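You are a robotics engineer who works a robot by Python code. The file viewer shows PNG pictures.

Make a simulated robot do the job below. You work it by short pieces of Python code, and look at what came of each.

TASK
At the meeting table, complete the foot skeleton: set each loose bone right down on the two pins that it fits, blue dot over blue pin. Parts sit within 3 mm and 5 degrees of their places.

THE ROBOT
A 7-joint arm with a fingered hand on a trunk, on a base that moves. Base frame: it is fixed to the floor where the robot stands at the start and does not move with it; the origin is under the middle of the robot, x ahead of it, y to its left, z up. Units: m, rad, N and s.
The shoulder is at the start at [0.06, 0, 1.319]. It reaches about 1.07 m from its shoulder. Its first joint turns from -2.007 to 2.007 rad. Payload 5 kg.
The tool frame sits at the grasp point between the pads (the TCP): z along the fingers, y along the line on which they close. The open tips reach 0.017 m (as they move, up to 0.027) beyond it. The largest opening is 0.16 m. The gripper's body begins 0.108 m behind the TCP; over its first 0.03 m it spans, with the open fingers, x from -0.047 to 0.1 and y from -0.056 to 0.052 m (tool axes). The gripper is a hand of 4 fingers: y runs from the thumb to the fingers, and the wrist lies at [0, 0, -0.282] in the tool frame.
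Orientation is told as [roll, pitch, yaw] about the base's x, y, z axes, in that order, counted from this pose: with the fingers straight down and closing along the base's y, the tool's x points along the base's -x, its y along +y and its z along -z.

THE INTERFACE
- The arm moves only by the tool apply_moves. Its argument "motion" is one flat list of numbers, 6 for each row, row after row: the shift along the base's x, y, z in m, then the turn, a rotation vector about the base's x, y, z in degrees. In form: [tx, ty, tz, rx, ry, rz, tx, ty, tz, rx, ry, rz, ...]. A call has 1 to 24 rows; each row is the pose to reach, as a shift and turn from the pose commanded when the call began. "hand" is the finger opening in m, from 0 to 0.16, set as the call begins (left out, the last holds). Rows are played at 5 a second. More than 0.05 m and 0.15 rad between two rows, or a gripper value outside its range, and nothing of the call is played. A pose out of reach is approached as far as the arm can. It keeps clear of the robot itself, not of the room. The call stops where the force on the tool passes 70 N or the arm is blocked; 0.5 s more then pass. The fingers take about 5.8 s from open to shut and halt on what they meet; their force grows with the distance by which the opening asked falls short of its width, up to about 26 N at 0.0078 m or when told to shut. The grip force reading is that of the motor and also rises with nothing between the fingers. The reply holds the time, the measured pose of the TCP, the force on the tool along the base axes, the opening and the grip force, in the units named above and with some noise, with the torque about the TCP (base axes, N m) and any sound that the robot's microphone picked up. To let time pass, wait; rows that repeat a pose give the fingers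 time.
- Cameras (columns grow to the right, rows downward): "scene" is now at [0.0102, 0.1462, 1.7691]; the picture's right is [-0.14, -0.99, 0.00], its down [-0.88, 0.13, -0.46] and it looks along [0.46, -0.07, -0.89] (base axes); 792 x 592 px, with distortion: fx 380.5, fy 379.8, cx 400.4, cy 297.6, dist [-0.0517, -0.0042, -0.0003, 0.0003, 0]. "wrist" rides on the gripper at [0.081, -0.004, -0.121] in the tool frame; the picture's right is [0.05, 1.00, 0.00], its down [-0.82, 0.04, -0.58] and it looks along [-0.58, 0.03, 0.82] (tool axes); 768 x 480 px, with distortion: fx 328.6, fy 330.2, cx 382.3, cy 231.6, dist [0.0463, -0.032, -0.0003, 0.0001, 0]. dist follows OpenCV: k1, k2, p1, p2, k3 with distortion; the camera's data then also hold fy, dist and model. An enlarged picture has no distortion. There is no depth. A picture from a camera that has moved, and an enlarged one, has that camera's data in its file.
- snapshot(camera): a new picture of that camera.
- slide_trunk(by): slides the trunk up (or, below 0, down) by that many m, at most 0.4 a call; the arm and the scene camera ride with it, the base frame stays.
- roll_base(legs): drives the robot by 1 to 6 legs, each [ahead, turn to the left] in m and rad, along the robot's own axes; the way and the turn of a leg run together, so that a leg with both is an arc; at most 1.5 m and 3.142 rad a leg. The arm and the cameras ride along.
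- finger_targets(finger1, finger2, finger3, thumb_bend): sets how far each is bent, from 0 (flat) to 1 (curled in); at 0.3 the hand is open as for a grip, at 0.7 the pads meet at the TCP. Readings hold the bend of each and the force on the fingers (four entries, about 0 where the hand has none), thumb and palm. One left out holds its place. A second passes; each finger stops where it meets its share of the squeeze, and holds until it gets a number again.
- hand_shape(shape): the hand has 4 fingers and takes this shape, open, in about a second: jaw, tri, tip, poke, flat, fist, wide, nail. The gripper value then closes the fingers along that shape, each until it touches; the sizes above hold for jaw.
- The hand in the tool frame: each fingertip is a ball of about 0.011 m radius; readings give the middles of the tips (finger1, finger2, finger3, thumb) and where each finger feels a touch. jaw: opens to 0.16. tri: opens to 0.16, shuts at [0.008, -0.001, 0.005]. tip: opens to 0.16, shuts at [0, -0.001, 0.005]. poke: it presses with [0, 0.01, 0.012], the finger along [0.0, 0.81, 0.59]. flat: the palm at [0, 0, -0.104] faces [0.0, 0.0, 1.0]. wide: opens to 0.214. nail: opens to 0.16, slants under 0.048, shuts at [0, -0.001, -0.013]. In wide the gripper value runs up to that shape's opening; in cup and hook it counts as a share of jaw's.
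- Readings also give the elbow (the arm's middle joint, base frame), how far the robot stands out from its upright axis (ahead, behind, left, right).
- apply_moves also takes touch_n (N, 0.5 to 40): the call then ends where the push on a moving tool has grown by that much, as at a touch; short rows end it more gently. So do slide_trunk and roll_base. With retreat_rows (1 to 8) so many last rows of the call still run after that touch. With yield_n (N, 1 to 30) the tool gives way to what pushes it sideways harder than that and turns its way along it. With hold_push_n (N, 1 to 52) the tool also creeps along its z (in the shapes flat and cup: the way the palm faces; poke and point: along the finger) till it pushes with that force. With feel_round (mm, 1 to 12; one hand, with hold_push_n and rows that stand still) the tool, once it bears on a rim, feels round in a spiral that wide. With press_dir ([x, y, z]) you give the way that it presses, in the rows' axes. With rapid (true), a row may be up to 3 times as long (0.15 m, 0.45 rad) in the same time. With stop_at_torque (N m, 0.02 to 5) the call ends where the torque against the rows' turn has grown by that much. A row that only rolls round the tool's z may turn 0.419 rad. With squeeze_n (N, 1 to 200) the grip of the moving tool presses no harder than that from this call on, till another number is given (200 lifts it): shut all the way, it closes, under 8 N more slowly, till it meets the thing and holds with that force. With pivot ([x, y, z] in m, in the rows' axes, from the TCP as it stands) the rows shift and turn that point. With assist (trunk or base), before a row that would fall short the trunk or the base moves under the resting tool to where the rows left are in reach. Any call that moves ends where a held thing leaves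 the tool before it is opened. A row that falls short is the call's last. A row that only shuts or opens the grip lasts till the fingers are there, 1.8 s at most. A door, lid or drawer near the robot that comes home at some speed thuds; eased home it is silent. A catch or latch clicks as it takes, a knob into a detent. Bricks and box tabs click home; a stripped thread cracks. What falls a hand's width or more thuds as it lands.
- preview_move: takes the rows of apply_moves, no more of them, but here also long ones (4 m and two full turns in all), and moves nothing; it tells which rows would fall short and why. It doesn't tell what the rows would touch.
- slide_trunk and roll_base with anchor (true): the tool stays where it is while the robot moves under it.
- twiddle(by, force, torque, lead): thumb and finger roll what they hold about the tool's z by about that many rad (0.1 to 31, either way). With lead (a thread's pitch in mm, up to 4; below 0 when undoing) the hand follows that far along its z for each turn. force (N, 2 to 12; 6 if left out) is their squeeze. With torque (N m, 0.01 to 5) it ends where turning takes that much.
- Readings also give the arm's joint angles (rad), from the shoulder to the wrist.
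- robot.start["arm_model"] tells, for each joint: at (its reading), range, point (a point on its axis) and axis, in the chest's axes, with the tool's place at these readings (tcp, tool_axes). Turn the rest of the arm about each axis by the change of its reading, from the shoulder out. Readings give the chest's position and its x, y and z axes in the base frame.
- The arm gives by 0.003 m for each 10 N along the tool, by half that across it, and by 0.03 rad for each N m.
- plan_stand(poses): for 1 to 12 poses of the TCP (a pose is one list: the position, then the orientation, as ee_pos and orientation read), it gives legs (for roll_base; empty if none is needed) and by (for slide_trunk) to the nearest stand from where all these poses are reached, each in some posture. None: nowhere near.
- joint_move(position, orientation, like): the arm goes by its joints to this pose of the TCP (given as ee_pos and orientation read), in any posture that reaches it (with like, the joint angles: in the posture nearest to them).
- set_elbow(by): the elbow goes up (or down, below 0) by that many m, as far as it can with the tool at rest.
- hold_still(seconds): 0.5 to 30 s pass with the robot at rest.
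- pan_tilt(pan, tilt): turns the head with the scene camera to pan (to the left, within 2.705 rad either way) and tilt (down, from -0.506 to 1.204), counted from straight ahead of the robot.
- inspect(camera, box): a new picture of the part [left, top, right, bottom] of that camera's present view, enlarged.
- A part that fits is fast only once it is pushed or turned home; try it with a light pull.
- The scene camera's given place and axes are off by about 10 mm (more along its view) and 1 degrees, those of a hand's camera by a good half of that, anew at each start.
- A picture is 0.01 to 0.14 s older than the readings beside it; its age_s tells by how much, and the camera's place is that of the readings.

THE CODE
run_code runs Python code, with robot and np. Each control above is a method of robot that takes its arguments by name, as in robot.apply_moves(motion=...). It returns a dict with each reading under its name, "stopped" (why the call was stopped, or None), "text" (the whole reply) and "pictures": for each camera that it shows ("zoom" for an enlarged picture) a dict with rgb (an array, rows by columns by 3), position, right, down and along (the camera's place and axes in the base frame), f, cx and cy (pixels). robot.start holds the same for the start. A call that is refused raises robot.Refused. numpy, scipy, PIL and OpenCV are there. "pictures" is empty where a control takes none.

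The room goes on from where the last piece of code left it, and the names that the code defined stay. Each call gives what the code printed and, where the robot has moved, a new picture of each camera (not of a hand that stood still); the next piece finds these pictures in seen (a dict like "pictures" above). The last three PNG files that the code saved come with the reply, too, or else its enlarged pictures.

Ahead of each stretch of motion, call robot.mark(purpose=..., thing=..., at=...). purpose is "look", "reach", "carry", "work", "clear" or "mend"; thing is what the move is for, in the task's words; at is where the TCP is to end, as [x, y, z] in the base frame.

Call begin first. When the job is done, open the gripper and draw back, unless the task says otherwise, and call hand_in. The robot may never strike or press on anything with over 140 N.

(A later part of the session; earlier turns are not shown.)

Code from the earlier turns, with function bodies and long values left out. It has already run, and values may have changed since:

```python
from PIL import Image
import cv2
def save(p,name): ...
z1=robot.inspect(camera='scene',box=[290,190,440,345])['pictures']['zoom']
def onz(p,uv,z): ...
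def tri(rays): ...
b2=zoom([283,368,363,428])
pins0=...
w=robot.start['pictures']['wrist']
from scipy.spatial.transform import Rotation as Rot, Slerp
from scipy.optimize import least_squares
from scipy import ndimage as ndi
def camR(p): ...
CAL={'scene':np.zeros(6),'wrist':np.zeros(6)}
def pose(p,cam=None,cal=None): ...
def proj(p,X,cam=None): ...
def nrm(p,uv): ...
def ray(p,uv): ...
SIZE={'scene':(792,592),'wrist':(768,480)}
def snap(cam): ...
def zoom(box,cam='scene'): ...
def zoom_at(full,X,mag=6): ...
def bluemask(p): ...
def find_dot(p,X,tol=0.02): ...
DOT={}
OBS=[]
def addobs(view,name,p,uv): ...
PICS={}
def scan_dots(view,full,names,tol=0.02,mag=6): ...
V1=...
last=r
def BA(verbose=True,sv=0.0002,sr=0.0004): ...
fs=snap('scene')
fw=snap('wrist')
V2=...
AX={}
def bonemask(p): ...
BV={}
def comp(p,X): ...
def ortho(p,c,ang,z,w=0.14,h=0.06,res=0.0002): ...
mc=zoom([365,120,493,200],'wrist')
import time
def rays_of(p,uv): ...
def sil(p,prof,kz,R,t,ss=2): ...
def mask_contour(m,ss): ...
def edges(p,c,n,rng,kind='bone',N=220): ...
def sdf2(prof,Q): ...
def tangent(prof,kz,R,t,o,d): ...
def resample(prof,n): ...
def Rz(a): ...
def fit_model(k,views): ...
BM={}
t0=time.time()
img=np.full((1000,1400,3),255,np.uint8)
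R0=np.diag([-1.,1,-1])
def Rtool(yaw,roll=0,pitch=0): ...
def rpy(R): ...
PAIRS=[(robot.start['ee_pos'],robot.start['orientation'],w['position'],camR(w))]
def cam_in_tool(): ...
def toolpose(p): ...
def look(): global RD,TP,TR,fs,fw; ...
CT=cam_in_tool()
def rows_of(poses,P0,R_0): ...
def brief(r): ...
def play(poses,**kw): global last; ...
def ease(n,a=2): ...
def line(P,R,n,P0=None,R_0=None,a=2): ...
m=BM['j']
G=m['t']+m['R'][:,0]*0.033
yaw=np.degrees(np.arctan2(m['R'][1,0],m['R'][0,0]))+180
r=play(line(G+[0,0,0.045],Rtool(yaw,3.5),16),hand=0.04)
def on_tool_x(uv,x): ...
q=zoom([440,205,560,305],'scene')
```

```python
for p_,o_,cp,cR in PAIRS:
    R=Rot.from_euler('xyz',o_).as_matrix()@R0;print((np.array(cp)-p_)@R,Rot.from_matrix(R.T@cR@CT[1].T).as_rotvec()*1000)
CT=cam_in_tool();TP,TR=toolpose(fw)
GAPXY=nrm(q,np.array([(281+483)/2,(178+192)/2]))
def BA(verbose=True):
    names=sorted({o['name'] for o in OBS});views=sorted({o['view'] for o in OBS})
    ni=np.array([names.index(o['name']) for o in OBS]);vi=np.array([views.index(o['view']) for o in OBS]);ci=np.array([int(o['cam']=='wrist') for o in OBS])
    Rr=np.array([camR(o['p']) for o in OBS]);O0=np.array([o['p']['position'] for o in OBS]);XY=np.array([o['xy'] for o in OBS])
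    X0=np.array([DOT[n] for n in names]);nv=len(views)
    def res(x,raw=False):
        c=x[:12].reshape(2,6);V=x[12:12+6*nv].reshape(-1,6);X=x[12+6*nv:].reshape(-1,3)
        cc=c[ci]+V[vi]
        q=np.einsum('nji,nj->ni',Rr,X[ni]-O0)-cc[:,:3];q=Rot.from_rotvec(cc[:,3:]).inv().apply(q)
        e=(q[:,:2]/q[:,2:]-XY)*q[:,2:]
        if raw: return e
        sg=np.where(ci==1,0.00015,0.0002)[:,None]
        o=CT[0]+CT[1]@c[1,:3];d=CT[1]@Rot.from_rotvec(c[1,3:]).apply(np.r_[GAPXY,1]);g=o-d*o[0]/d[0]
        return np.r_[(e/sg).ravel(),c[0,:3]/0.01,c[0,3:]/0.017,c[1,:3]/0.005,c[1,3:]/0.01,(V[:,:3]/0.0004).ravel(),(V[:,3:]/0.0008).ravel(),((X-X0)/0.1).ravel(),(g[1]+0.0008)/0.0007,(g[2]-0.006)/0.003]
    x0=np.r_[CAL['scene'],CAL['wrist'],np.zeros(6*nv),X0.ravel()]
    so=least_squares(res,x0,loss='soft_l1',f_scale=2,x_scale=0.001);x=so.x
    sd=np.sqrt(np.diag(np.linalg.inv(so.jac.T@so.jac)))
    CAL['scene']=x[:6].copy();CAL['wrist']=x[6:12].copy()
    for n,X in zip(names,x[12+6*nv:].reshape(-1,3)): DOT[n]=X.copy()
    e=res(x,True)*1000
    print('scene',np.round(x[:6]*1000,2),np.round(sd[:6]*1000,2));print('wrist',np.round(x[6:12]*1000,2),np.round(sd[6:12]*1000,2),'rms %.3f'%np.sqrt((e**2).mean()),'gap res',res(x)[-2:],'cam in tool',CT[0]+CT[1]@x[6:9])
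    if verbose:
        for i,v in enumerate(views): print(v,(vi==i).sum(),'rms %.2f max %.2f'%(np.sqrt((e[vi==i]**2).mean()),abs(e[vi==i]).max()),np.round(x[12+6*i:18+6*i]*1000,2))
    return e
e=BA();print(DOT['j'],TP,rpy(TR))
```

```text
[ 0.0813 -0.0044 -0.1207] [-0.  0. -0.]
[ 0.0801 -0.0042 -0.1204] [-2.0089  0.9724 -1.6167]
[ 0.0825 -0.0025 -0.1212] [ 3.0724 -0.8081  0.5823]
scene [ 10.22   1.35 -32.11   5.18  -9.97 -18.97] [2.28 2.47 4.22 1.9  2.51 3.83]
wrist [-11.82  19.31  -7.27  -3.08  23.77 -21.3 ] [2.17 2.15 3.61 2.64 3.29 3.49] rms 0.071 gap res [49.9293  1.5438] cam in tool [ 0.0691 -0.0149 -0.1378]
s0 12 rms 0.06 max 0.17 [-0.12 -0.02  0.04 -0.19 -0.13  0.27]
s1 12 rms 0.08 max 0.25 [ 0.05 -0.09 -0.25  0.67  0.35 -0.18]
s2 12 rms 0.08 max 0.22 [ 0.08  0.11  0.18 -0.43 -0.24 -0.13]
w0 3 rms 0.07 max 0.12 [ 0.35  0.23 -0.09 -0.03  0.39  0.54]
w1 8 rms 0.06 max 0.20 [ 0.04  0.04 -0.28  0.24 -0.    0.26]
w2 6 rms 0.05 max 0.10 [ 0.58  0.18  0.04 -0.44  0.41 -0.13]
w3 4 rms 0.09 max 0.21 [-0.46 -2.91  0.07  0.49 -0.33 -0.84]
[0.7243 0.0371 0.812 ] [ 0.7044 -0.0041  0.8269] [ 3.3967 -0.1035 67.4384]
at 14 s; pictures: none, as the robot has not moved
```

```python
qw=zoom([220,150,540,320],'wrist');GAPXY=nrm(qw,np.array([(281+483)/2,(178+192)/2]))
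e=BA();print(DOT['j'],TP,rpy(TR))
def fit_pose(m,views,R,t,rngs=(2,1.2,0.8,0.6),sig=(5,5,5,0.1,0.1,0.1),Rp=None,tp=None,usedot=True,show=None,mask=None,dtol=0.006):
    # pose of a round bone from outlines and dot; prior (mm, rad) about Rp,tp in the bone's axes
    Rp=R if Rp is None else Rp;tp=t if tp is None else tp;prof=m['prof'];kz=m['kz'];sg=np.array(sig,float)*[.001,.001,.001,1,1,1]
    dots=[]
    for p in views:
        f=find_dot(p,t+R@m['dot'],dtol) if usedot else None
        dots.append(f[0] if f is not None and min(f[1])>7.0 and max(f[1])<11.5 else None)
    for rg in rngs:
        Js=[];Fs=[];info=[];E=[]
        for p,du in zip(views,dots):
            o,Rc=pose(p);sc=p['f']/((t-o)@Rc[:,2]);c,nn=sil(p,prof,kz,R,t);e=edges(p,c,nn,max(2,rg*0.001*sc)) if len(c) else c
            if mask is not None and len(e): e=e[mask(p,e)]
            E.append(e);ws=1. if p['cam']=='wrist' else 0.4
            if len(e)>5:
                o,dd=rays_of(p,e);f,X,G,j,u=tangent(prof,kz,R,t,o,dd);wt=ws/np.sqrt(1+(f/(rg*0.0004))**2)/0.0008
                Js.append(np.c_[-G,-np.cross(X,G)]*wt[:,None]);Fs.append(f*wt);info.append((len(e),round(np.median(abs(f))*1000,2),du is not None))
            if du is not None:
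                o,d=ray(p,du);X=m['dot'];a=np.cross(d,Rc[:,1]);a/=np.linalg.norm(a);B=np.array([a,np.cross(d,a)]);f=B@(t+R@X-o);G=B@R
                Js.append(np.c_[G,np.cross(X,G)]*ws/0.0001);Fs.append(f*ws/0.0001)
        Js.append(np.diag(1/sg));Fs.append(np.r_[(t-tp)@R,Rot.from_matrix(Rp.T@R).as_rotvec()]/sg)
        J=np.vstack(Js);x=np.linalg.lstsq(J,-np.concatenate(Fs),rcond=None)[0];t=t+R@x[:3];R=R@Rot.from_rotvec(x[3:]).as_matrix()
    sd=np.sqrt(np.diag(np.linalg.inv(J.T@J)))
    print(' fit',[(a,float(b),c) for a,b,c in info],'t',t,'rpy',np.round(Rot.from_matrix(R).as_euler('xyz',degrees=True),2),'sd',np.round(sd[:3]*1000,2),np.round(np.degrees(sd[3:]),2))
    if show:
        ims=[]
        for p,e in zip(views,E):
            im=p['rgb'].copy();c,_=sil(p,prof,kz,R,t)
            for u in c[::8]: cv2.circle(im,tuple(np.int32(np.round(u))),0,(255,0,0))
            for u in e: cv2.circle(im,tuple(np.int32(np.round(u))),1,(0,200,0),-1)
            cv2.drawMarker(im,tuple(np.int32(np.round(proj(p,t+R@m['dot'])))),(255,0,0),0,7);ims.append(cv2.resize(im,(int(im.shape[1]*480/im.shape[0]),480)))
        Image.fromarray(np.hstack(ims)).save(show)
    return R,t
def zoom_pts(full,Xs,pad=0.016):
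    cam=full['cam'];W,H=SIZE[cam];Xs=np.array(Xs);uv=proj(full,Xs);o,Rc=pose(full);pp=(pad*full['f']/((Xs-o)@Rc[:,2]))[:,None]
    lo=np.clip((uv-pp).min(0),0,[W-8,H-8]);hi=np.clip((uv+pp).max(0),lo+8,[W,H]);return zoom([*lo,*hi],cam)
def remodel(k):
    m=BM[k];sh=DOT[k]-(m['t']+m['R']@m['dot']);t=m['t']+sh;AX[k]=np.array([t,t+m['R'][:,0]*(m['prof'][:,0].max()-0.0105)])
    m=BM[k]=fit_model(k,BV[k]);print(k,'t',m['t'],'rpy',np.round(Rot.from_matrix(m['R']).as_euler('xyz',degrees=True),1),'kz %.2f'%m['kz'],'dot',np.round(m['dot']*1000,1),'med %.2f'%(m['rms']*1000))
LEN={'j':.0665,'f':.0885,'a':.082,'d':.076,'b':.071,'e':.058,'i':.052,'g':.046,'h':.040,'c':.034}
m=BM['j'];zj=zoom_pts(fw,[m['t'],m['t']+m['R'][:,0]*LEN['j']],0.022)
remodel('j');m=BM['j']
Rb,tb=fit_pose(m,[zj],m['R'],m['t'],sig=(5,5,0.3,0.1,0.01,0.1),show='z0.png')
```

```text
scene [-0.66 10.33 -5.3   3.36  1.31 -0.71] [1.93 2.17 2.98 1.86 2.27 3.2 ]
wrist [-1.17  2.63  0.33  2.8   6.22 -5.29] [0.8  1.51 2.57 2.35 2.85 2.91] rms 0.052 gap res [-0.5993  0.0062] cam in tool [ 0.0789 -0.0047 -0.122 ]
s0 12 rms 0.06 max 0.13 [ 0.03  0.05  0.   -0.25  0.32 -0.25]
s1 12 rms 0.07 max 0.12 [ 0.01 -0.08  0.11  0.29 -0.02  0.12]
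s2 12 rms 0.05 max 0.10 [-0.05  0.05 -0.12 -0.04 -0.3   0.13]
w0 3 rms 0.03 max 0.05 [ 0.02  0.05  0.04 -0.21  0.12 -0.03]
w1 8 rms 0.04 max 0.07 [-0.05 -0.16  0.14  0.89 -0.2   0.1 ]
w2 6 rms 0.04 max 0.10 [ 0.01  0.04 -0.95 -0.56  0.16  0.06]
w3 4 rms 0.05 max 0.11 [-0.12  0.08  0.52 -0.03 -0.12 -0.16]
[0.7137 0.0318 0.7991] [ 0.7044 -0.0041  0.8269] [ 3.3967 -0.1035 67.4384]
j t [0.7141 0.0321 0.7848] rpy [   0.     1.7 -112.2] kz 1.01 dot [ 0.  -0.3 14.3] med 0.13
 fit [(227, 0.07, True)] t [0.7135 0.0318 0.7851] rpy [  -1.22    1.64 -112.21] sd [0.18 0.12 0.23] [0.61 0.46 0.15]
at 14 s; pictures: z0.png
```

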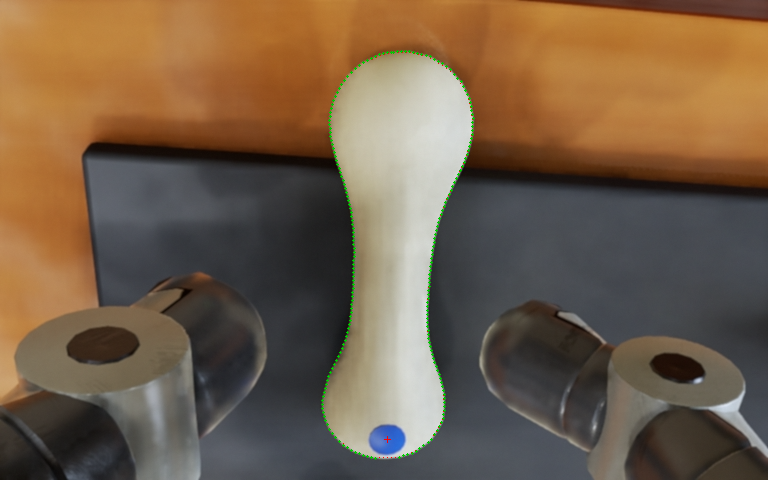

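```python
PC=np.array([0,-0.001,0.005])
G=tb+Rb[:,0]*0.032;yaw=np.degrees(np.arctan2(Rb[1,0],Rb[0,0]))+180;Rg=Rtool(yaw,3.5);Pg=G-Rg@PC;print(Pg)
P1=np.r_[Pg[:2],0.793]
poses=line(P1,Rg,8,a=1)+[(P1-[0,0,0.001*i],Rg) for i in range(1,13)]
robot.mark(purpose='reach',thing='loose bone (first metatarsal)',at=list(Pg))
r=play(poses,hand=0.028,touch_n=2.5);print(r['text'][:300],TP)
```

```text
[0.7008 0.0025 0.7893]
t 16.3 stop stopped in row 8: the force on the tool changed by as much as was asked; the commanded pose now lies on the row's line, as far along as the tool got pos [0.7015, 0.0022, 0.7993] F [-0.2, 0.1, 2.2] T [0.02, -0.03, 0.01] w 0.027 gf 0.0 ff [0.1, 0.1, 0.0, 0.0, 1.9, 0.0] tips [[-0.0002, 0.0236, 0.0055], [0.0002, -0.0254, 0.0037]]
time_s: 16.3
ee_pos: [0.7015, 0.0022, 0.7993]
orientation: [0.057, 0.001, 1.187]
ft_force: [-0.2, 0.1, 2.2]
ft_torque: [0.02, -0.03, 0.01]
gripper_width: 0.027
grasp_force: 0.0
shape: tip
bend: [0.02, 0.63, 0.01, 0.63]
finger forces: [0.1, 0.1, 0.0, 0.0, 1.9, 0.0]
fingertips: [[0.0291, 0.125, -0.014 [0.7016 0.0029 0.7988]
at 16 s; pictures: scene, wrist
```

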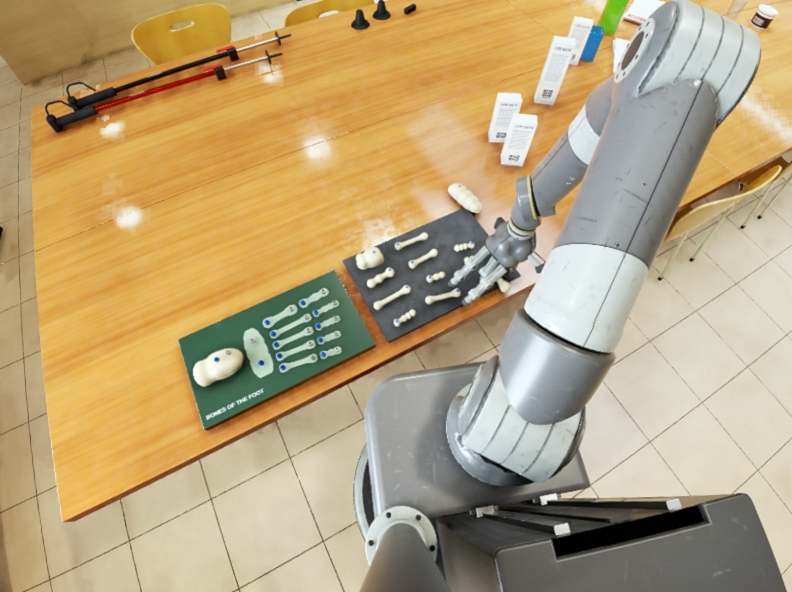

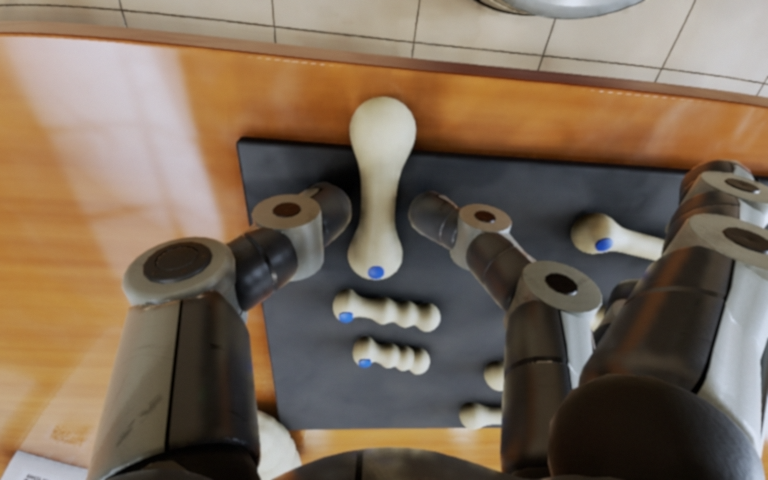

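```python
print(r['text'])
scan_dots('w4',fw,['i','h','d'],tol=0.006)
e=BA()
zj=zoom([270,85,500,295],'wrist')
R2,t2=fit_pose(m,[zj],Rb,tb,sig=(5,5,15,0.1,0.1,0.1),show='z0.png')
save(zoom([290,165,470,265],'wrist'),'z1.png')
save(zoom([450,240,530,310],'scene'),'z2.png')
```

```text
time_s: 16.3
ee_pos: [0.7015, 0.0022, 0.7993]
orientation: [0.057, 0.001, 1.187]
ft_force: [-0.2, 0.1, 2.2]
ft_torque: [0.02, -0.03, 0.01]
gripper_width: 0.027
grasp_force: 0.0
shape: tip
bend: [0.02, 0.63, 0.01, 0.63]
finger forces: [0.1, 0.1, 0.0, 0.0, 1.9, 0.0]
fingertips: [[0.0291, 0.125, -0.0149], [-0.0002, 0.0236, 0.0055], [-0.0306, 0.1249, -0.0147], [0.0002, -0.0254, 0.0037]]
touch: [-, -, -, [-0.0003, -0.028, 0.0188]]
joint angles: [0.627, 0.773, 0.216, 2.063, -0.422, 0.436, -2.248]
elbow: [0.5787, -0.1062, 1.4372]
joints allow a turn about the tool's z of: [6.283, -1.222]
trunk travel left (down, up): [-0.797, 0.193]
robot x, y, heading: [0.2467, -0.2069, 0.797]
stands out: [0.53, 0.302, 0.345, 0.345]
chest position: [0.2471, -0.2063, 1.1867]
chest axes: [[0.7004, 0.7138, 0.0], [-0.7138, 0.7004, -0.0001], [-0.0001, 0.0, 1.0]]
head pan, tilt: [-0.145, 1.089]
stopped in row 8: the force on the tool changed by as much as was asked; the commanded pose now lies on the row's line, as far along as the tool got
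w4 i (array([377.6332, 235.4818]), array([8.5, 9.2])) True
w4 h (array([378.3311, 234.94  ]), array([8.7, 9.3])) True
w4 d (array([366.0998, 237.7959]), array([8.3, 8.8])) True
scene [-0.56 11.36 -5.51  4.08  0.94 -0.81] [1.9  2.13 2.89 1.8  2.23 3.06]
wrist [-1.04  2.43  0.51  2.46  5.49 -5.88] [0.77 1.5  2.45 2.16 2.78 2.78] rms 0.051 gap res [-0.5773  0.0924] cam in tool [ 0.0789 -0.0046 -0.1217]
s0 12 rms 0.05 max 0.12 [ 0.05  0.09 -0.03 -0.4   0.3  -0.19]
s1 12 rms 0.06 max 0.12 [ 0.   -0.09  0.09  0.38  0.01  0.09]
s2 12 rms 0.05 max 0.10 [-0.05  0.01 -0.07  0.03 -0.31  0.1 ]
w0 3 rms 0.04 max 0.07 [ 0.01  0.    0.01 -0.19  0.25 -0.12]
w1 8 rms 0.04 max 0.08 [-0.05 -0.09  0.31  0.86 -0.27  0.21]
w2 6 rms 0.04 max 0.09 [-0.07  0.05 -0.59 -0.52  0.    0.12]
w3 4 rms 0.06 max 0.12 [-0.34 -0.02  1.    0.12 -0.33 -0.07]
w4 3 rms 0.04 max 0.06 [ 0.31  0.06 -0.53 -0.18  0.3  -0.17]
 fit [(182, 0.05, True)] t [0.7146 0.0324 0.7836] rpy [  -1.22    1.71 -112.22] sd [0.22 0.14 0.28] [0.68 0.7  0.16]
at 16 s; pictures: z0.png, z1.png, z2.png
```

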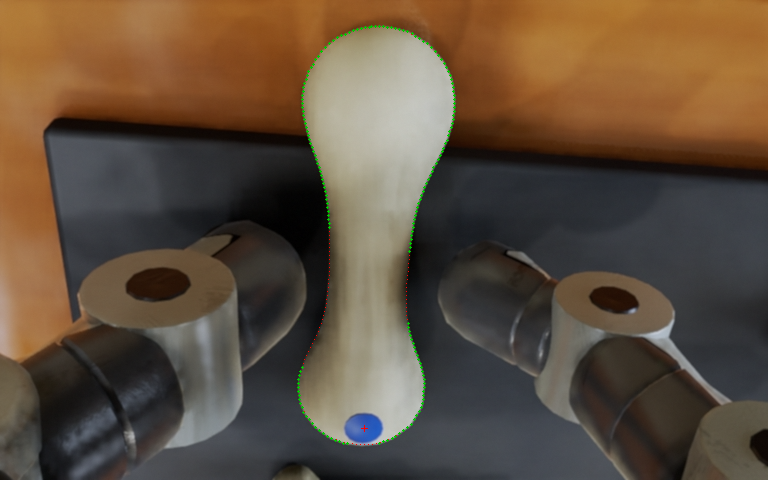

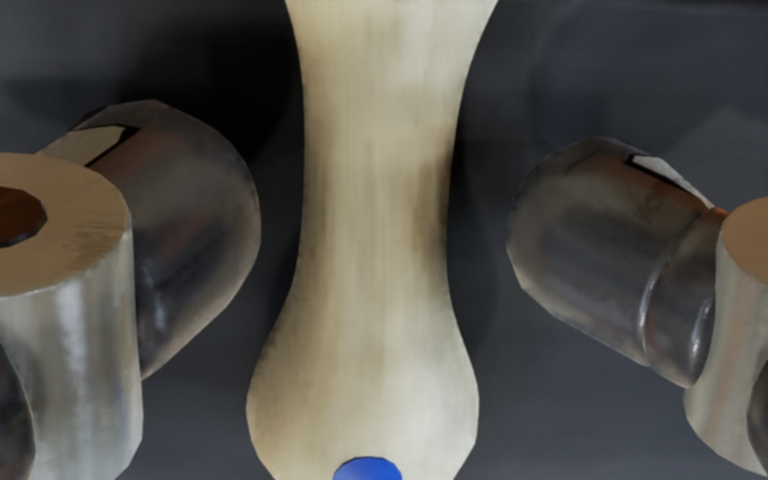

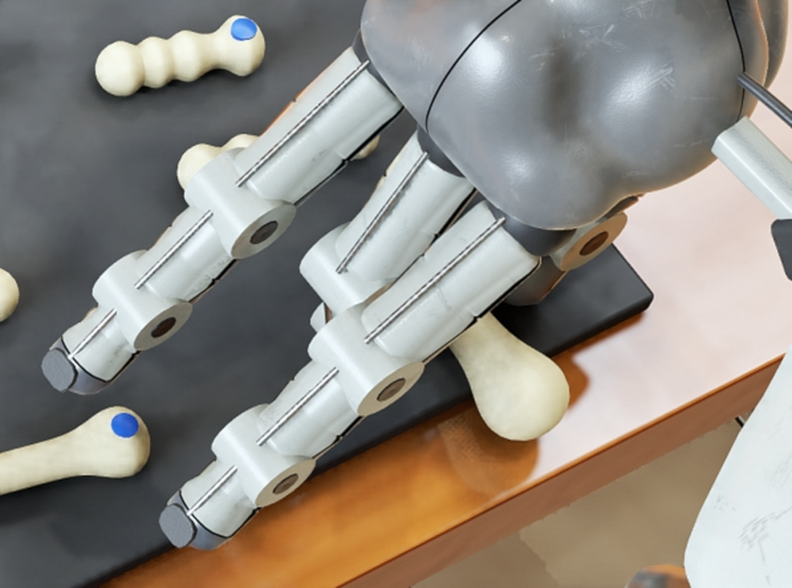

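```python
def sweep(pa,pb,c,zs,w_=0.03,h_=0.03,res=0.0004):
    out=[]
    for z in zs:
        A=ortho(pa,c,0,z,w_,h_,res).astype(float).mean(2);B=ortho(pb,c,0,z,w_,h_,res).astype(float).mean(2)
        f=lambda I:(ndi.gaussian_filter(I,2)-ndi.gaussian_filter(I,10))
        A=f(A);B=f(B);out.append(np.corrcoef(A.ravel(),B.ravel())[0,1])
    return zs[np.argmax(out)],max(out)
zs=np.arange(0.76,0.79,0.0005)
for c in [(0.66,0.08),(0.67,0.13),(0.77,0.17)]:
    print('mat',c,sweep(z1,V1['mat'],c,zs),sweep(z1,V1['wmat'],c,zs))
for c in [(0.285,0.336),(0.247,0.281),(0.228,0.254)]:
    print('board',sweep(b2,V2['d4'],c,zs,0.02,0.02,0.0002))
cz=zoom([450,240,530,310],'scene')
print('corner top',tri([ray(zj,(49,135)),ray(cz,(650,296)),ray(mc,(178,162))]))
print('corner bottom',tri([ray(zj,(60,118)),ray(cz,(648,309)),ray(mc,(176,135))]))
save(PICS['w4','i'],'z0.png');save(zoom([550,190,680,270],'wrist'),'z1.png')
```

```text
mat (0.66, 0.08) (np.float64(0.7754999999999983), np.float64(0.8241761112256047)) (np.float64(0.7739999999999985), np.float64(0.7274455693069678))
mat (0.67, 0.13) (np.float64(0.7724999999999986), np.float64(0.779239723299772)) (np.float64(0.7729999999999986), np.float64(0.6119937167025868))
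mat (0.77, 0.17) (np.float64(0.7709999999999988), np.float64(0.8347200866619067)) (np.float64(0.7729999999999986), np.float64(0.6295463928194414))
board (np.float64(0.7834999999999974), np.float64(0.9962401575181611))
board (np.float64(0.7829999999999975), np.float64(0.9932189956521276))
board (np.float64(0.7824999999999975), np.float64(0.9936748791817761))
corner top (array([ 0.7532, -0.0414,  0.7719]), [np.float64(0.00022171316637995526), np.float64(0.00032768930294521474), np.float64(0.000130652269797194)])
corner bottom (array([ 0.752 , -0.0428,  0.7667]), [np.float64(0.0005033953858867485), np.float64(0.00042145577238077495), np.float64(0.00024580513917860715)])
at 16 s; pictures: z0.png, z1.png
```

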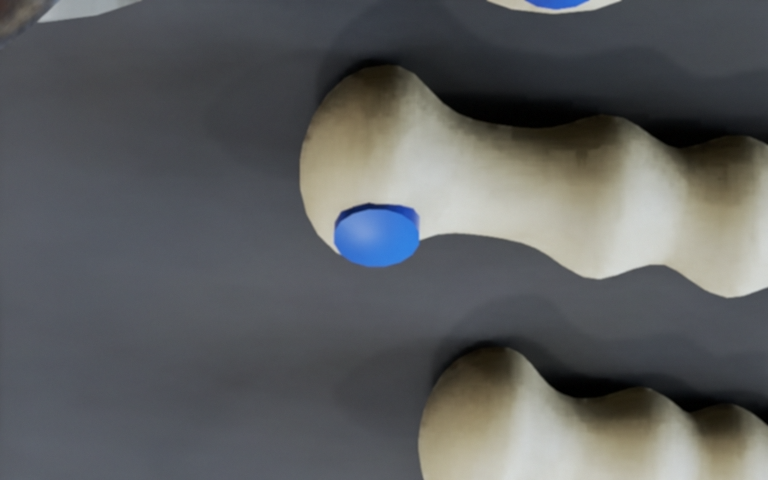

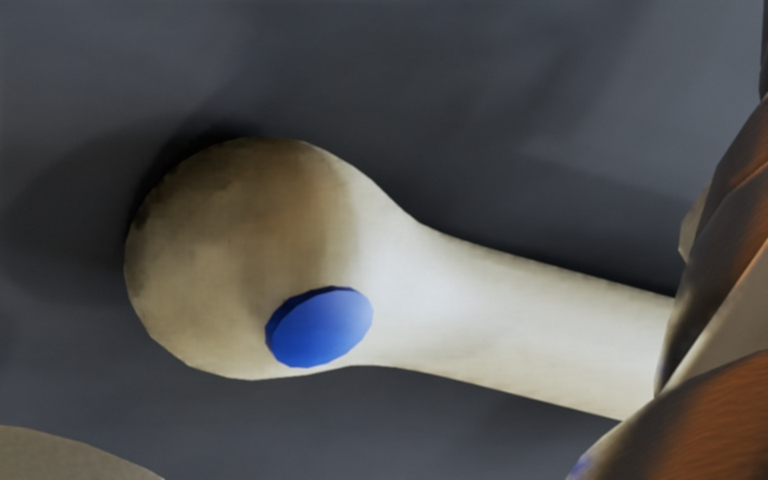

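```python
ZMAT=0.779;ZJ=DOT['j'][2]+ZMAT-0.7725
def BA(verbose=True):
    names=sorted({o['name'] for o in OBS});views=sorted({o['view'] for o in OBS})
    ni=np.array([names.index(o['name']) for o in OBS]);vi=np.array([views.index(o['view']) for o in OBS]);ci=np.array([int(o['cam']=='wrist') for o in OBS])
    Rr=np.array([camR(o['p']) for o in OBS]);O0=np.array([o['p']['position'] for o in OBS]);XY=np.array([o['xy'] for o in OBS])
    X0=np.array([DOT[n] for n in names]);nv=len(views);ij=names.index('j')
    def res(x,raw=False):
        c=x[:12].reshape(2,6);V=x[12:12+6*nv].reshape(-1,6);X=x[12+6*nv:].reshape(-1,3)
        cc=c[ci]+V[vi]
        q=np.einsum('nji,nj->ni',Rr,X[ni]-O0)-cc[:,:3];q=Rot.from_rotvec(cc[:,3:]).inv().apply(q)
        e=(q[:,:2]/q[:,2:]-XY)*q[:,2:]
        if raw: return e
        sg=np.where(ci==1,0.00015,0.0002)[:,None]
        o=CT[0]+CT[1]@c[1,:3];d=CT[1]@Rot.from_rotvec(c[1,3:]).apply(np.r_[GAPXY,1]);g=o-d*o[0]/d[0]
        return np.r_[(e/sg).ravel(),c[0,:3]/0.012,c[0,3:]/0.017,c[1,:3]/0.007,c[1,3:]/0.01,(V[:,:3]/0.0006).ravel(),(V[:,3:]/0.0006).ravel(),((X-X0)/0.1).ravel(),(g[1]+0.0008)/0.0007,(X[ij,2]-ZJ)/0.0003]
    x0=np.r_[CAL['scene'],CAL['wrist'],np.zeros(6*nv),X0.ravel()]
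    so=least_squares(res,x0,loss='soft_l1',f_scale=2,x_scale=0.001);x=so.x
    sd=np.sqrt(np.diag(np.linalg.inv(so.jac.T@so.jac)))
    CAL['scene']=x[:6].copy();CAL['wrist']=x[6:12].copy()
    for n,X in zip(names,x[12+6*nv:].reshape(-1,3)): DOT[n]=X.copy()
    e=res(x,True)*1000
    print('scene',np.round(x[:6]*1000,2),np.round(sd[:6]*1000,2));print('wrist',np.round(x[6:12]*1000,2),np.round(sd[6:12]*1000,2),'rms %.3f'%np.sqrt((e**2).mean()),'gap res',res(x)[-2:],'cam in tool',CT[0]+CT[1]@x[6:9])
    if verbose:
        for i,v in enumerate(views): print(v,(vi==i).sum(),'rms %.2f max %.2f'%(np.sqrt((e[vi==i]**2).mean()),abs(e[vi==i]).max()),np.round(x[12+6*i:18+6*i]*1000,2))
    return e
e=BA(False);remodel('j');m=BM['j']
Rg=Rtool(yaw,1.0)
r=play(line(TP-0.0004*TR[:,1]+[0,0,0.0003],Rg,2,a=0)+[(TP-0.0004*TR[:,1]+[0,0,0.0003],Rg)]*4,hand=0.0,squeeze_n=10)
print([l for l in r['text'].split('\n') if l.startswith('touch')])
zj=zoom([270,85,500,295],'wrist')
R2,t2=fit_pose(m,[zj],m['R'],m['t'],rngs=(3,2,1.2,0.8,0.6),sig=(5,5,5,0.1,0.1,0.1),show='z0.png')
print('in tool',(t2-TP)@TR,(t2+R2[:,0]*0.032-TP)@TR)
```

```text
scene [ -0.66   8.39 -10.17   4.26   1.07  -1.45] [2.28 2.07 2.49 1.8  2.67 3.99]
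wrist [-0.86  6.38 -4.3   2.35  5.74 -6.43] [0.81 1.54 1.2  2.18 3.37 3.62] rms 0.051 gap res [-0.2623 -0.0586] cam in tool [ 0.0785 -0.0044 -0.1279]
j t [0.7144 0.0327 0.7908] rpy [   0.     1.7 -112.1] kz 1.01 dot [ 0.  -0.1 13.9] med 0.11
t 17.9 stop None pos [0.7016, 0.0022, 0.7986] F [0.3, -0.7, 0.4] T [-0.01, 0.0, -0.02] w 0.013 gf 10.4 ff [0.0, 7.6, 0.1, 0.1, 7.3, 0.0] tips [[0.0001, 0.0153, 0.0056], [-0.0001, -0.0176, 0.0047]]
['touch: [-, [-0.0003, 0.0076, 0.0093], -, [-0.0002, -0.0092, 0.0085]]']
 fit [(183, 0.04, True)] t [0.7152 0.0322 0.7911] rpy [   0.66    1.63 -112.18] sd [0.21 0.14 0.28] [0.7  0.67 0.16]
in tool [-0.0324 -0.0012  0.0083] [-0.0004 -0.0011  0.0093]
at 18 s; pictures: scene, wrist, z0.png
```

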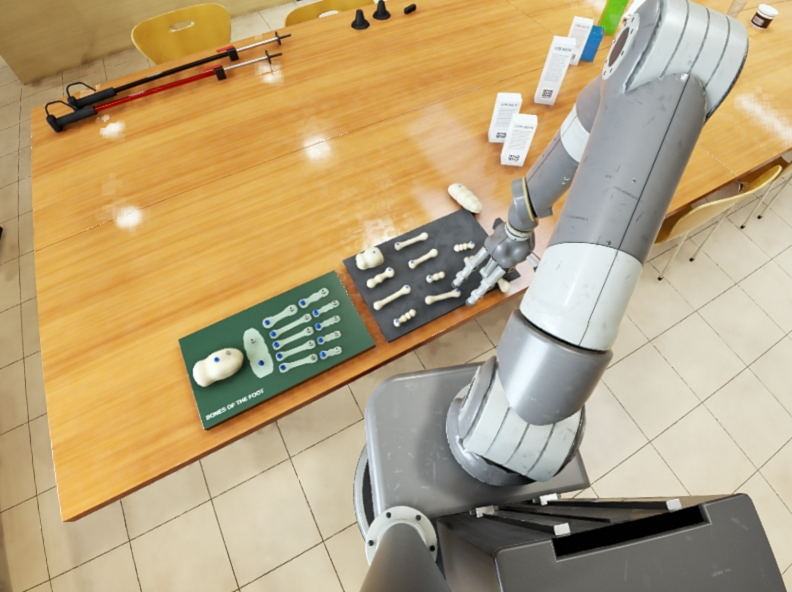

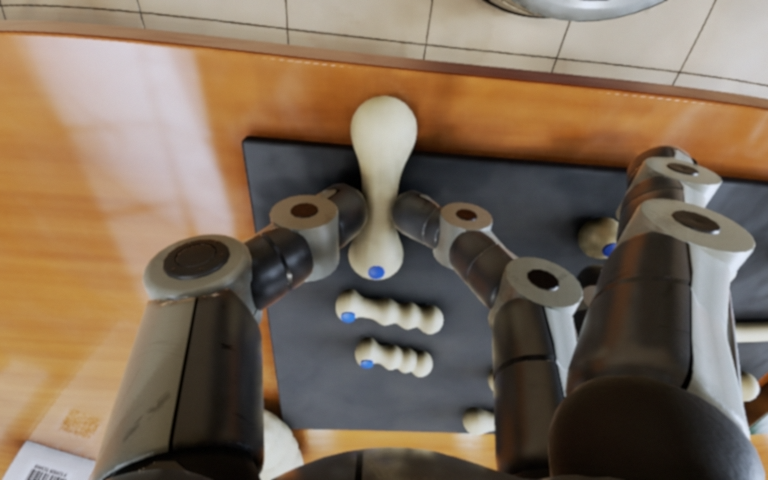

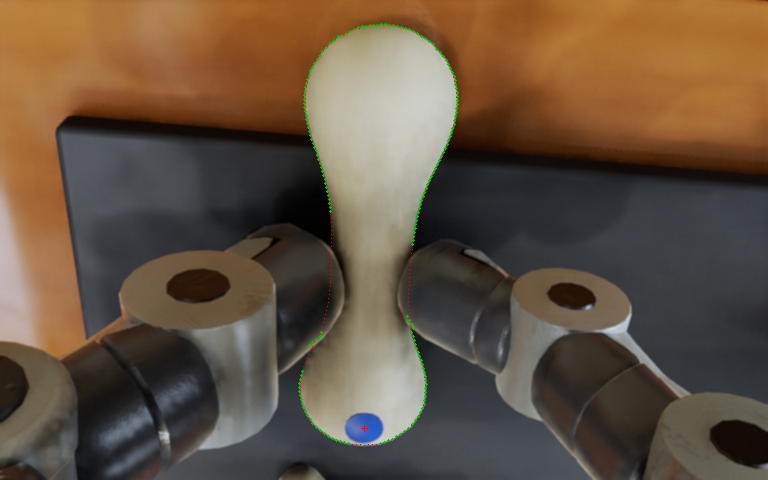

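```python
print(r['fingertips'],r['bend'])
HELD=(TR.T@R2,(t2-TP)@TR)
RP=np.array([[0,0,1.],[0,-1,0],[1,0,0]])  # model x = up
def pinprof(par):
    hc,rc,rp,l1,l2,rt=par;return np.array([[-hc,0],[-hc,rc],[0,rc],[0,rp],[l1,rp],[l2,rt],[l2,0]])
# manual picks of collar-top centres in the s2 picture, triangulated with s0
d4=V2['d4']
pk={'M1':((187,177),(363.5,78)),'M2':((231.5,261),(475,135.5)),'M3':((254,341),(490,232.5)),'M4':((277.5,423),(503,332)),'M5':((301.5,507),(519,432)),'T2':((545,104),(681,33)),'T3':((562,203),(689,146)),'T4':((579,305),(693.5,259)),'T5':((597,411),(698,375)),'TAR':((142,476),(75.5,313))}
PIN={}
for k,(ub,us) in pk.items():
    p,b_,s_=pins0[k];B=tri([ray(p,b_),ray(d4,ub)]);S=tri([ray(p,s_),ray(d4,us)]);PIN[k]=np.array([B[0],S[0]]);d=S[0]-B[0]
    print(k,B[0],S[0],np.round(np.array([B[1][0],S[1][0]])*1000,2),'L %.1f ang %.1f'%(np.linalg.norm(d[:2])*1000,np.degrees(np.arctan2(d[1],d[0]))))
print('board',sweep(b2,V2['d4'],(0.285,0.336),np.arange(0.78,0.80,0.0002),0.03,0.02,0.0002))
```

```text
[[0.03, 0.1112, -0.0029], [0.0001, 0.0153, 0.0056], [-0.0308, 0.1113, -0.004], [-0.0001, -0.0176, 0.0047]] [0.14, 0.68, 0.13, 0.67]
M1 [0.2456 0.3856 0.7954] [0.3077 0.3634 0.7983] [0.06 0.33] L 65.9 ang -19.7
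M2 [0.2334 0.3514 0.7958] [0.3148 0.3177 0.7989] [0.14 0.21] L 88.1 ang -22.5
M3 [0.2182 0.3248 0.7962] [0.2921 0.2894 0.7981] [0.21 0.12] L 82.0 ang -25.6
M4 [0.2032 0.2988 0.7956] [0.2693 0.2615 0.7986] [0.24 0.3 ] L 75.9 ang -29.4
M5 [0.1882 0.2727 0.7954] [0.2474 0.2336 0.7988] [0.26 0.05] L 70.9 ang -33.4
T2 [0.3381 0.3082 0.7964] [0.3859 0.2886 0.7987] [0.  0.2] L 51.7 ang -22.3
T3 [0.3147 0.2782 0.797 ] [0.356  0.2581 0.7982] [0.12 0.41] L 45.9 ang -25.9
T4 [0.2916 0.2492 0.7961] [0.3262 0.2296 0.7979] [0.24 0.33] L 39.8 ang -29.7
T5 [0.2683 0.2196 0.7967] [0.2966 0.201  0.7989] [0.38 0.25] L 33.8 ang -33.2
TAR [0.1647 0.3207 0.7949] [0.1898 0.3775 0.7981] [0.31 0.55] L 62.1 ang 66.1
board (np.float64(0.7905999999999989), np.float64(0.9971603224759367))
at 18 s; pictures: none, as the robot has not moved
```

```python
robot.mark(purpose='carry',thing='loose bone (first metatarsal)',at=[0.2766,0.3745,0.8175])
last=r=robot.finger_targets(finger1=0,finger3=0);print(r['text']);look()
zj=zoom([270,85,500,295],'wrist')
R2,t2=fit_pose(m,[zj],TR@HELD[0],TP+TR@HELD[1],rngs=(2,1.2,0.8,0.6))
print('in tool',(t2-TP)@TR,(t2+R2[:,0]*0.032-TP)@TR)
```

```text
time_s: 18.8
ee_pos: [0.7016, 0.0022, 0.7986]
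orientation: [0.024, 0.006, 1.184]
ft_force: [-0.3, -0.7, -0.8]
mean force: [0.05, 0.03, -0.02]
ft_torque: [0.01, 0.0, 0.0]
gripper_width: 0.1248
grasp_force: 7.5
shape: fingers
bend: [0.08, 0.68, 0.05, 0.67]
finger forces: [0.0, 7.4, 0.1, 0.0, 7.3, 0.0]
fingertips: [[0.0298, 0.1179, -0.0097], [0.0001, 0.0153, 0.0056], [-0.0302, 0.1212, -0.012], [-0.0001, -0.0176, 0.0047]]
touch: [-, [0.0004, 0.0083, 0.0092], -, [0.0001, -0.0087, 0.0074]]
joint angles: [0.576, 0.763, 0.176, 2.08, -0.429, 0.398, -2.196]
elbow: [0.5766, -0.0941, 1.4404]
trunk travel left (down, up): [-0.797, 0.193]
robot x, y, heading: [0.2467, -0.2069, 0.797]
stands out: [0.526, 0.302, 0.345, 0.345]
chest position: [0.2472, -0.2063, 1.1867]
chest axes: [[0.7004, 0.7138, -0.0001], [-0.7138, 0.7004, 0.0], [0.0001, 0.0, 1.0]]
head pan, tilt: [-0.145, 1.089]
 fit [(184, 0.04, True)] t [0.7153 0.0323 0.7911] rpy [   0.76    1.65 -112.16] sd [0.22 0.14 0.29] [0.69 0.63 0.16]
in tool [-0.0324 -0.0012  0.0084] [-0.0004 -0.0012  0.0094]
at 19 s; pictures: scene, wrist, 122_zoom.png
```

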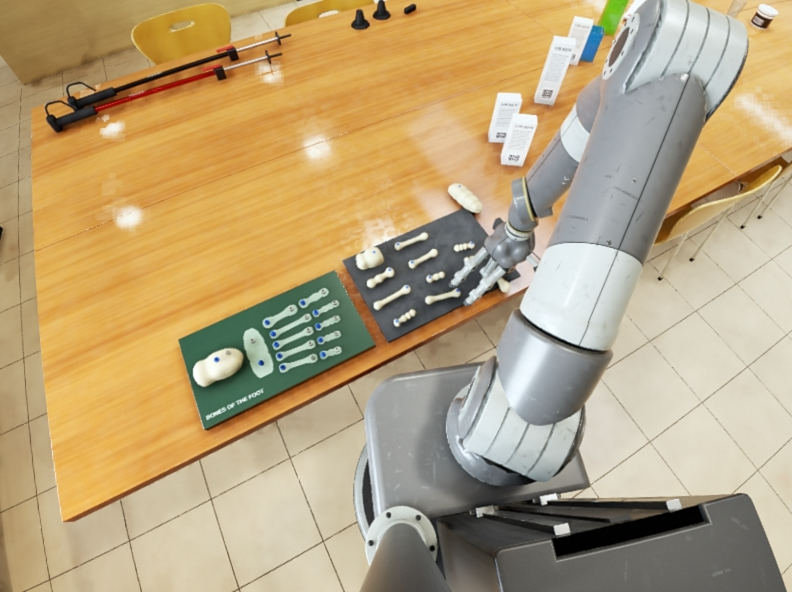

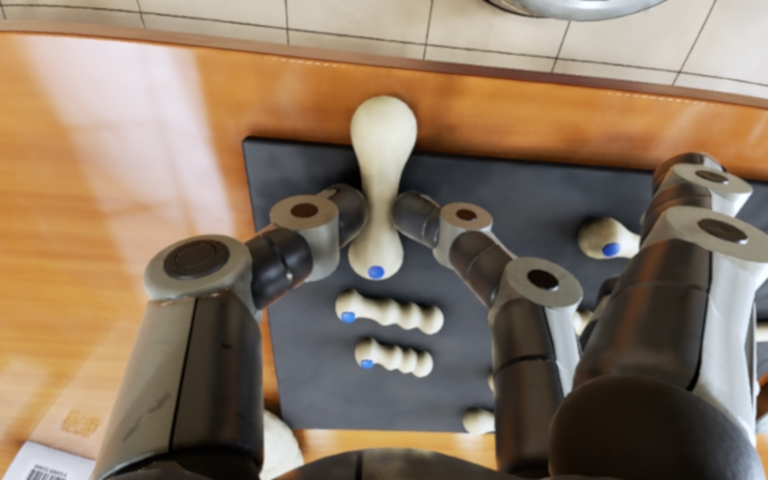

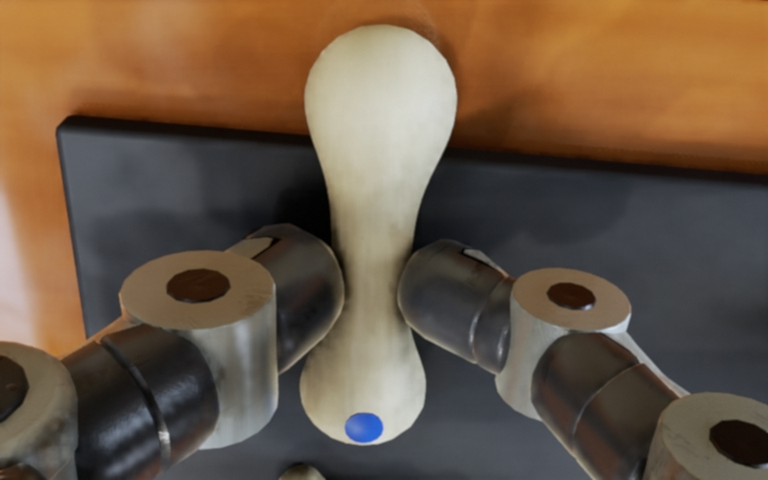

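```python
HELD=(TR.T@R2,(t2-TP)@TR)
def wrap(a): return (a+180)%360-180
def arc(P,R,zt,sign=0,n=None,pre=2,post=0):
    e0=rpy(TR);e1=rpy(R);dy=wrap(e1[2]-e0[2])
    if sign and dy*sign<0 and abs(dy)>60: dy+=360*sign
    dist=np.linalg.norm((P-TP)[:2])
    nm=n or int(max(abs(dy)/8.3+1.5,dist/0.035+2.5,5));us=np.r_[np.zeros(pre),ease(nm,1 if abs(dy)>120 else 2),np.ones(post)];N=len(us)
    i=np.arange(1,N+1);sm=lambda x:(lambda y:y*y*(3-2*y))(np.clip(x,0,1))
    nu=min(pre+3,N);nd=min(post+4,N);z=TP[2]+(zt-TP[2])*sm(i/nu)+(P[2]-zt)*sm((i-(N-nd))/nd)
    out=[]
    for u,zz in zip(us,z):
        e_=e0+u*np.r_[e1[:2]-e0[:2],dy];out.append((np.r_[TP[:2]+u*(P-TP)[:2],zz],Rtool(e_[2],e_[0],e_[1])))
    return out
def check(poses):
    pp=[(TP,TR)]+poses
    print('rows',len(poses),'max step %.3f %.3f'%(max(np.linalg.norm(a[0]-b[0]) for a,b in zip(pp,pp[1:])),max(Rot.from_matrix(a[1].T@b[1]).magnitude() for a,b in zip(pp,pp[1:]))))
    t=robot.preview_move(motion=rows_of(poses,TP,TR))['text'];print(t);return t
def tool_for(Rb,tb):
    R=Rb@HELD[0].T;return tb-R@HELD[1],R
def target(k):
    B,S=PIN[k];d=S-B;return Rz(np.arctan2(d[1],d[0])),B
Rt,tt=target('M1');P,R=tool_for(Rt,np.r_[tt[:2],0.797+0.012]);print(P,rpy(R))
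Ph=P+Rt@[0.07,-0.035,0.045]
poses=arc(Ph,R,0.875,+1);txt=check(poses)
```

```text
[0.2756 0.374  0.8185] [  2.1264   1.8305 160.4825]
rows 18 max step 0.036 0.117
every row is in reach
fingertips at the last pose, as now bent (base frame): [[0.317, 0.196, 0.877], [0.324, 0.303, 0.858], [0.259, 0.214, 0.879], [0.335, 0.334, 0.859]]
at 19 s; pictures: scene, wrist
```

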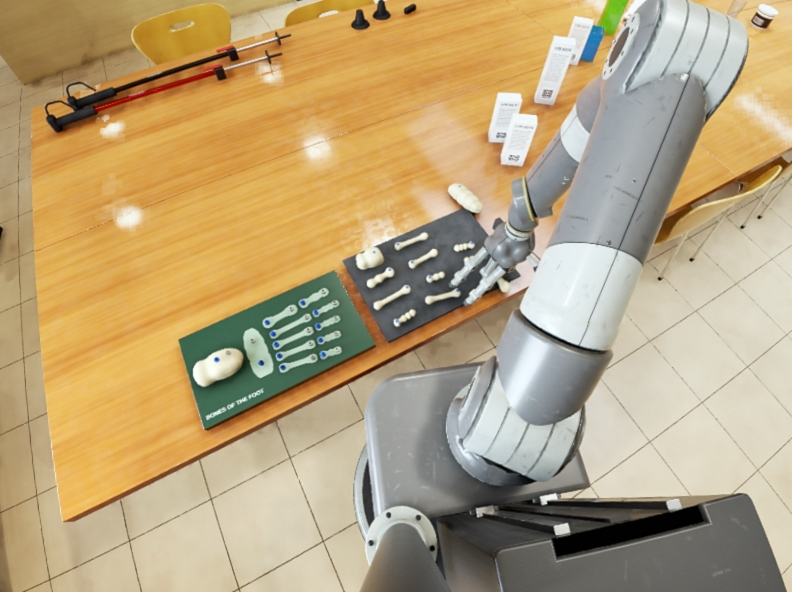

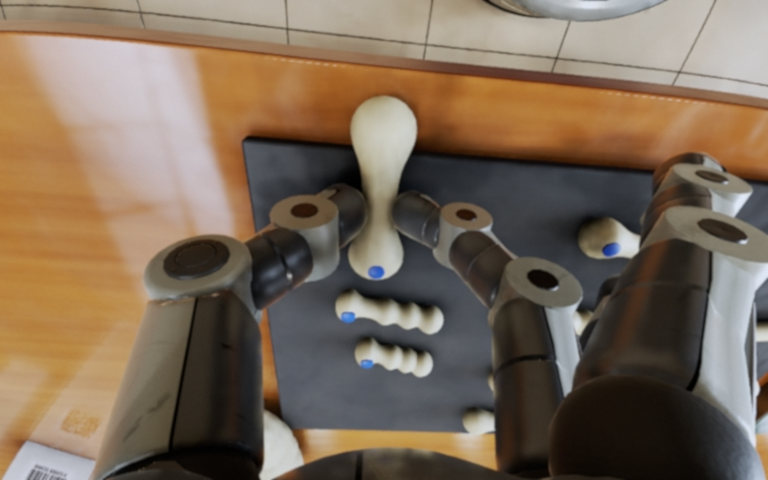

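```python
Ph=P+Rt@[0.15,-0.03,0.04]
poses=arc(Ph,R,0.87,+1)
r=play(poses);print(r['joint angles'],r['bend'])
zj=zoom([270,85,500,295],'wrist')
R2,t2=fit_pose(m,[zj],TR@HELD[0],TP+TR@HELD[1],rngs=(2,1.2,0.8,0.6),show='z0.png')
print('in tool',(t2-TP)@TR,(t2+R2[:,0]*0.032-TP)@TR)
save(zoom_at(fw,PIN['M2'][0],6),'z1.png');save(zoom_at(fw,PIN['T3'][1],6),'z2.png')
```

```text
t 22.5 stop None pos [0.4053, 0.2976, 0.8587] F [0.3, -0.5, 0.5] T [0.0, -0.02, 0.0] w 0.1254 gf 7.7 ff [0.0, 7.3, 0.0, 0.0, 7.3, 0.0] tips [[0.0001, 0.0153, 0.0056], [-0.0001, -0.0176, 0.0047]]
[-0.091, 0.738, 0.543, 2.007, -0.883, 0.726, -2.642] [0.07, 0.68, 0.04, 0.67]
 fit [(199, 0.08, True)] t [0.3744 0.3095 0.8503] rpy [  0.58   0.91 -19.96] sd [0.21 0.14 0.3 ] [0.7  0.69 0.17]
in tool [-0.0326 -0.0013  0.0086] [-0.0006 -0.0013  0.0101]
at 22 s; pictures: scene, wrist, z0.png, z1.png, z2.png
```

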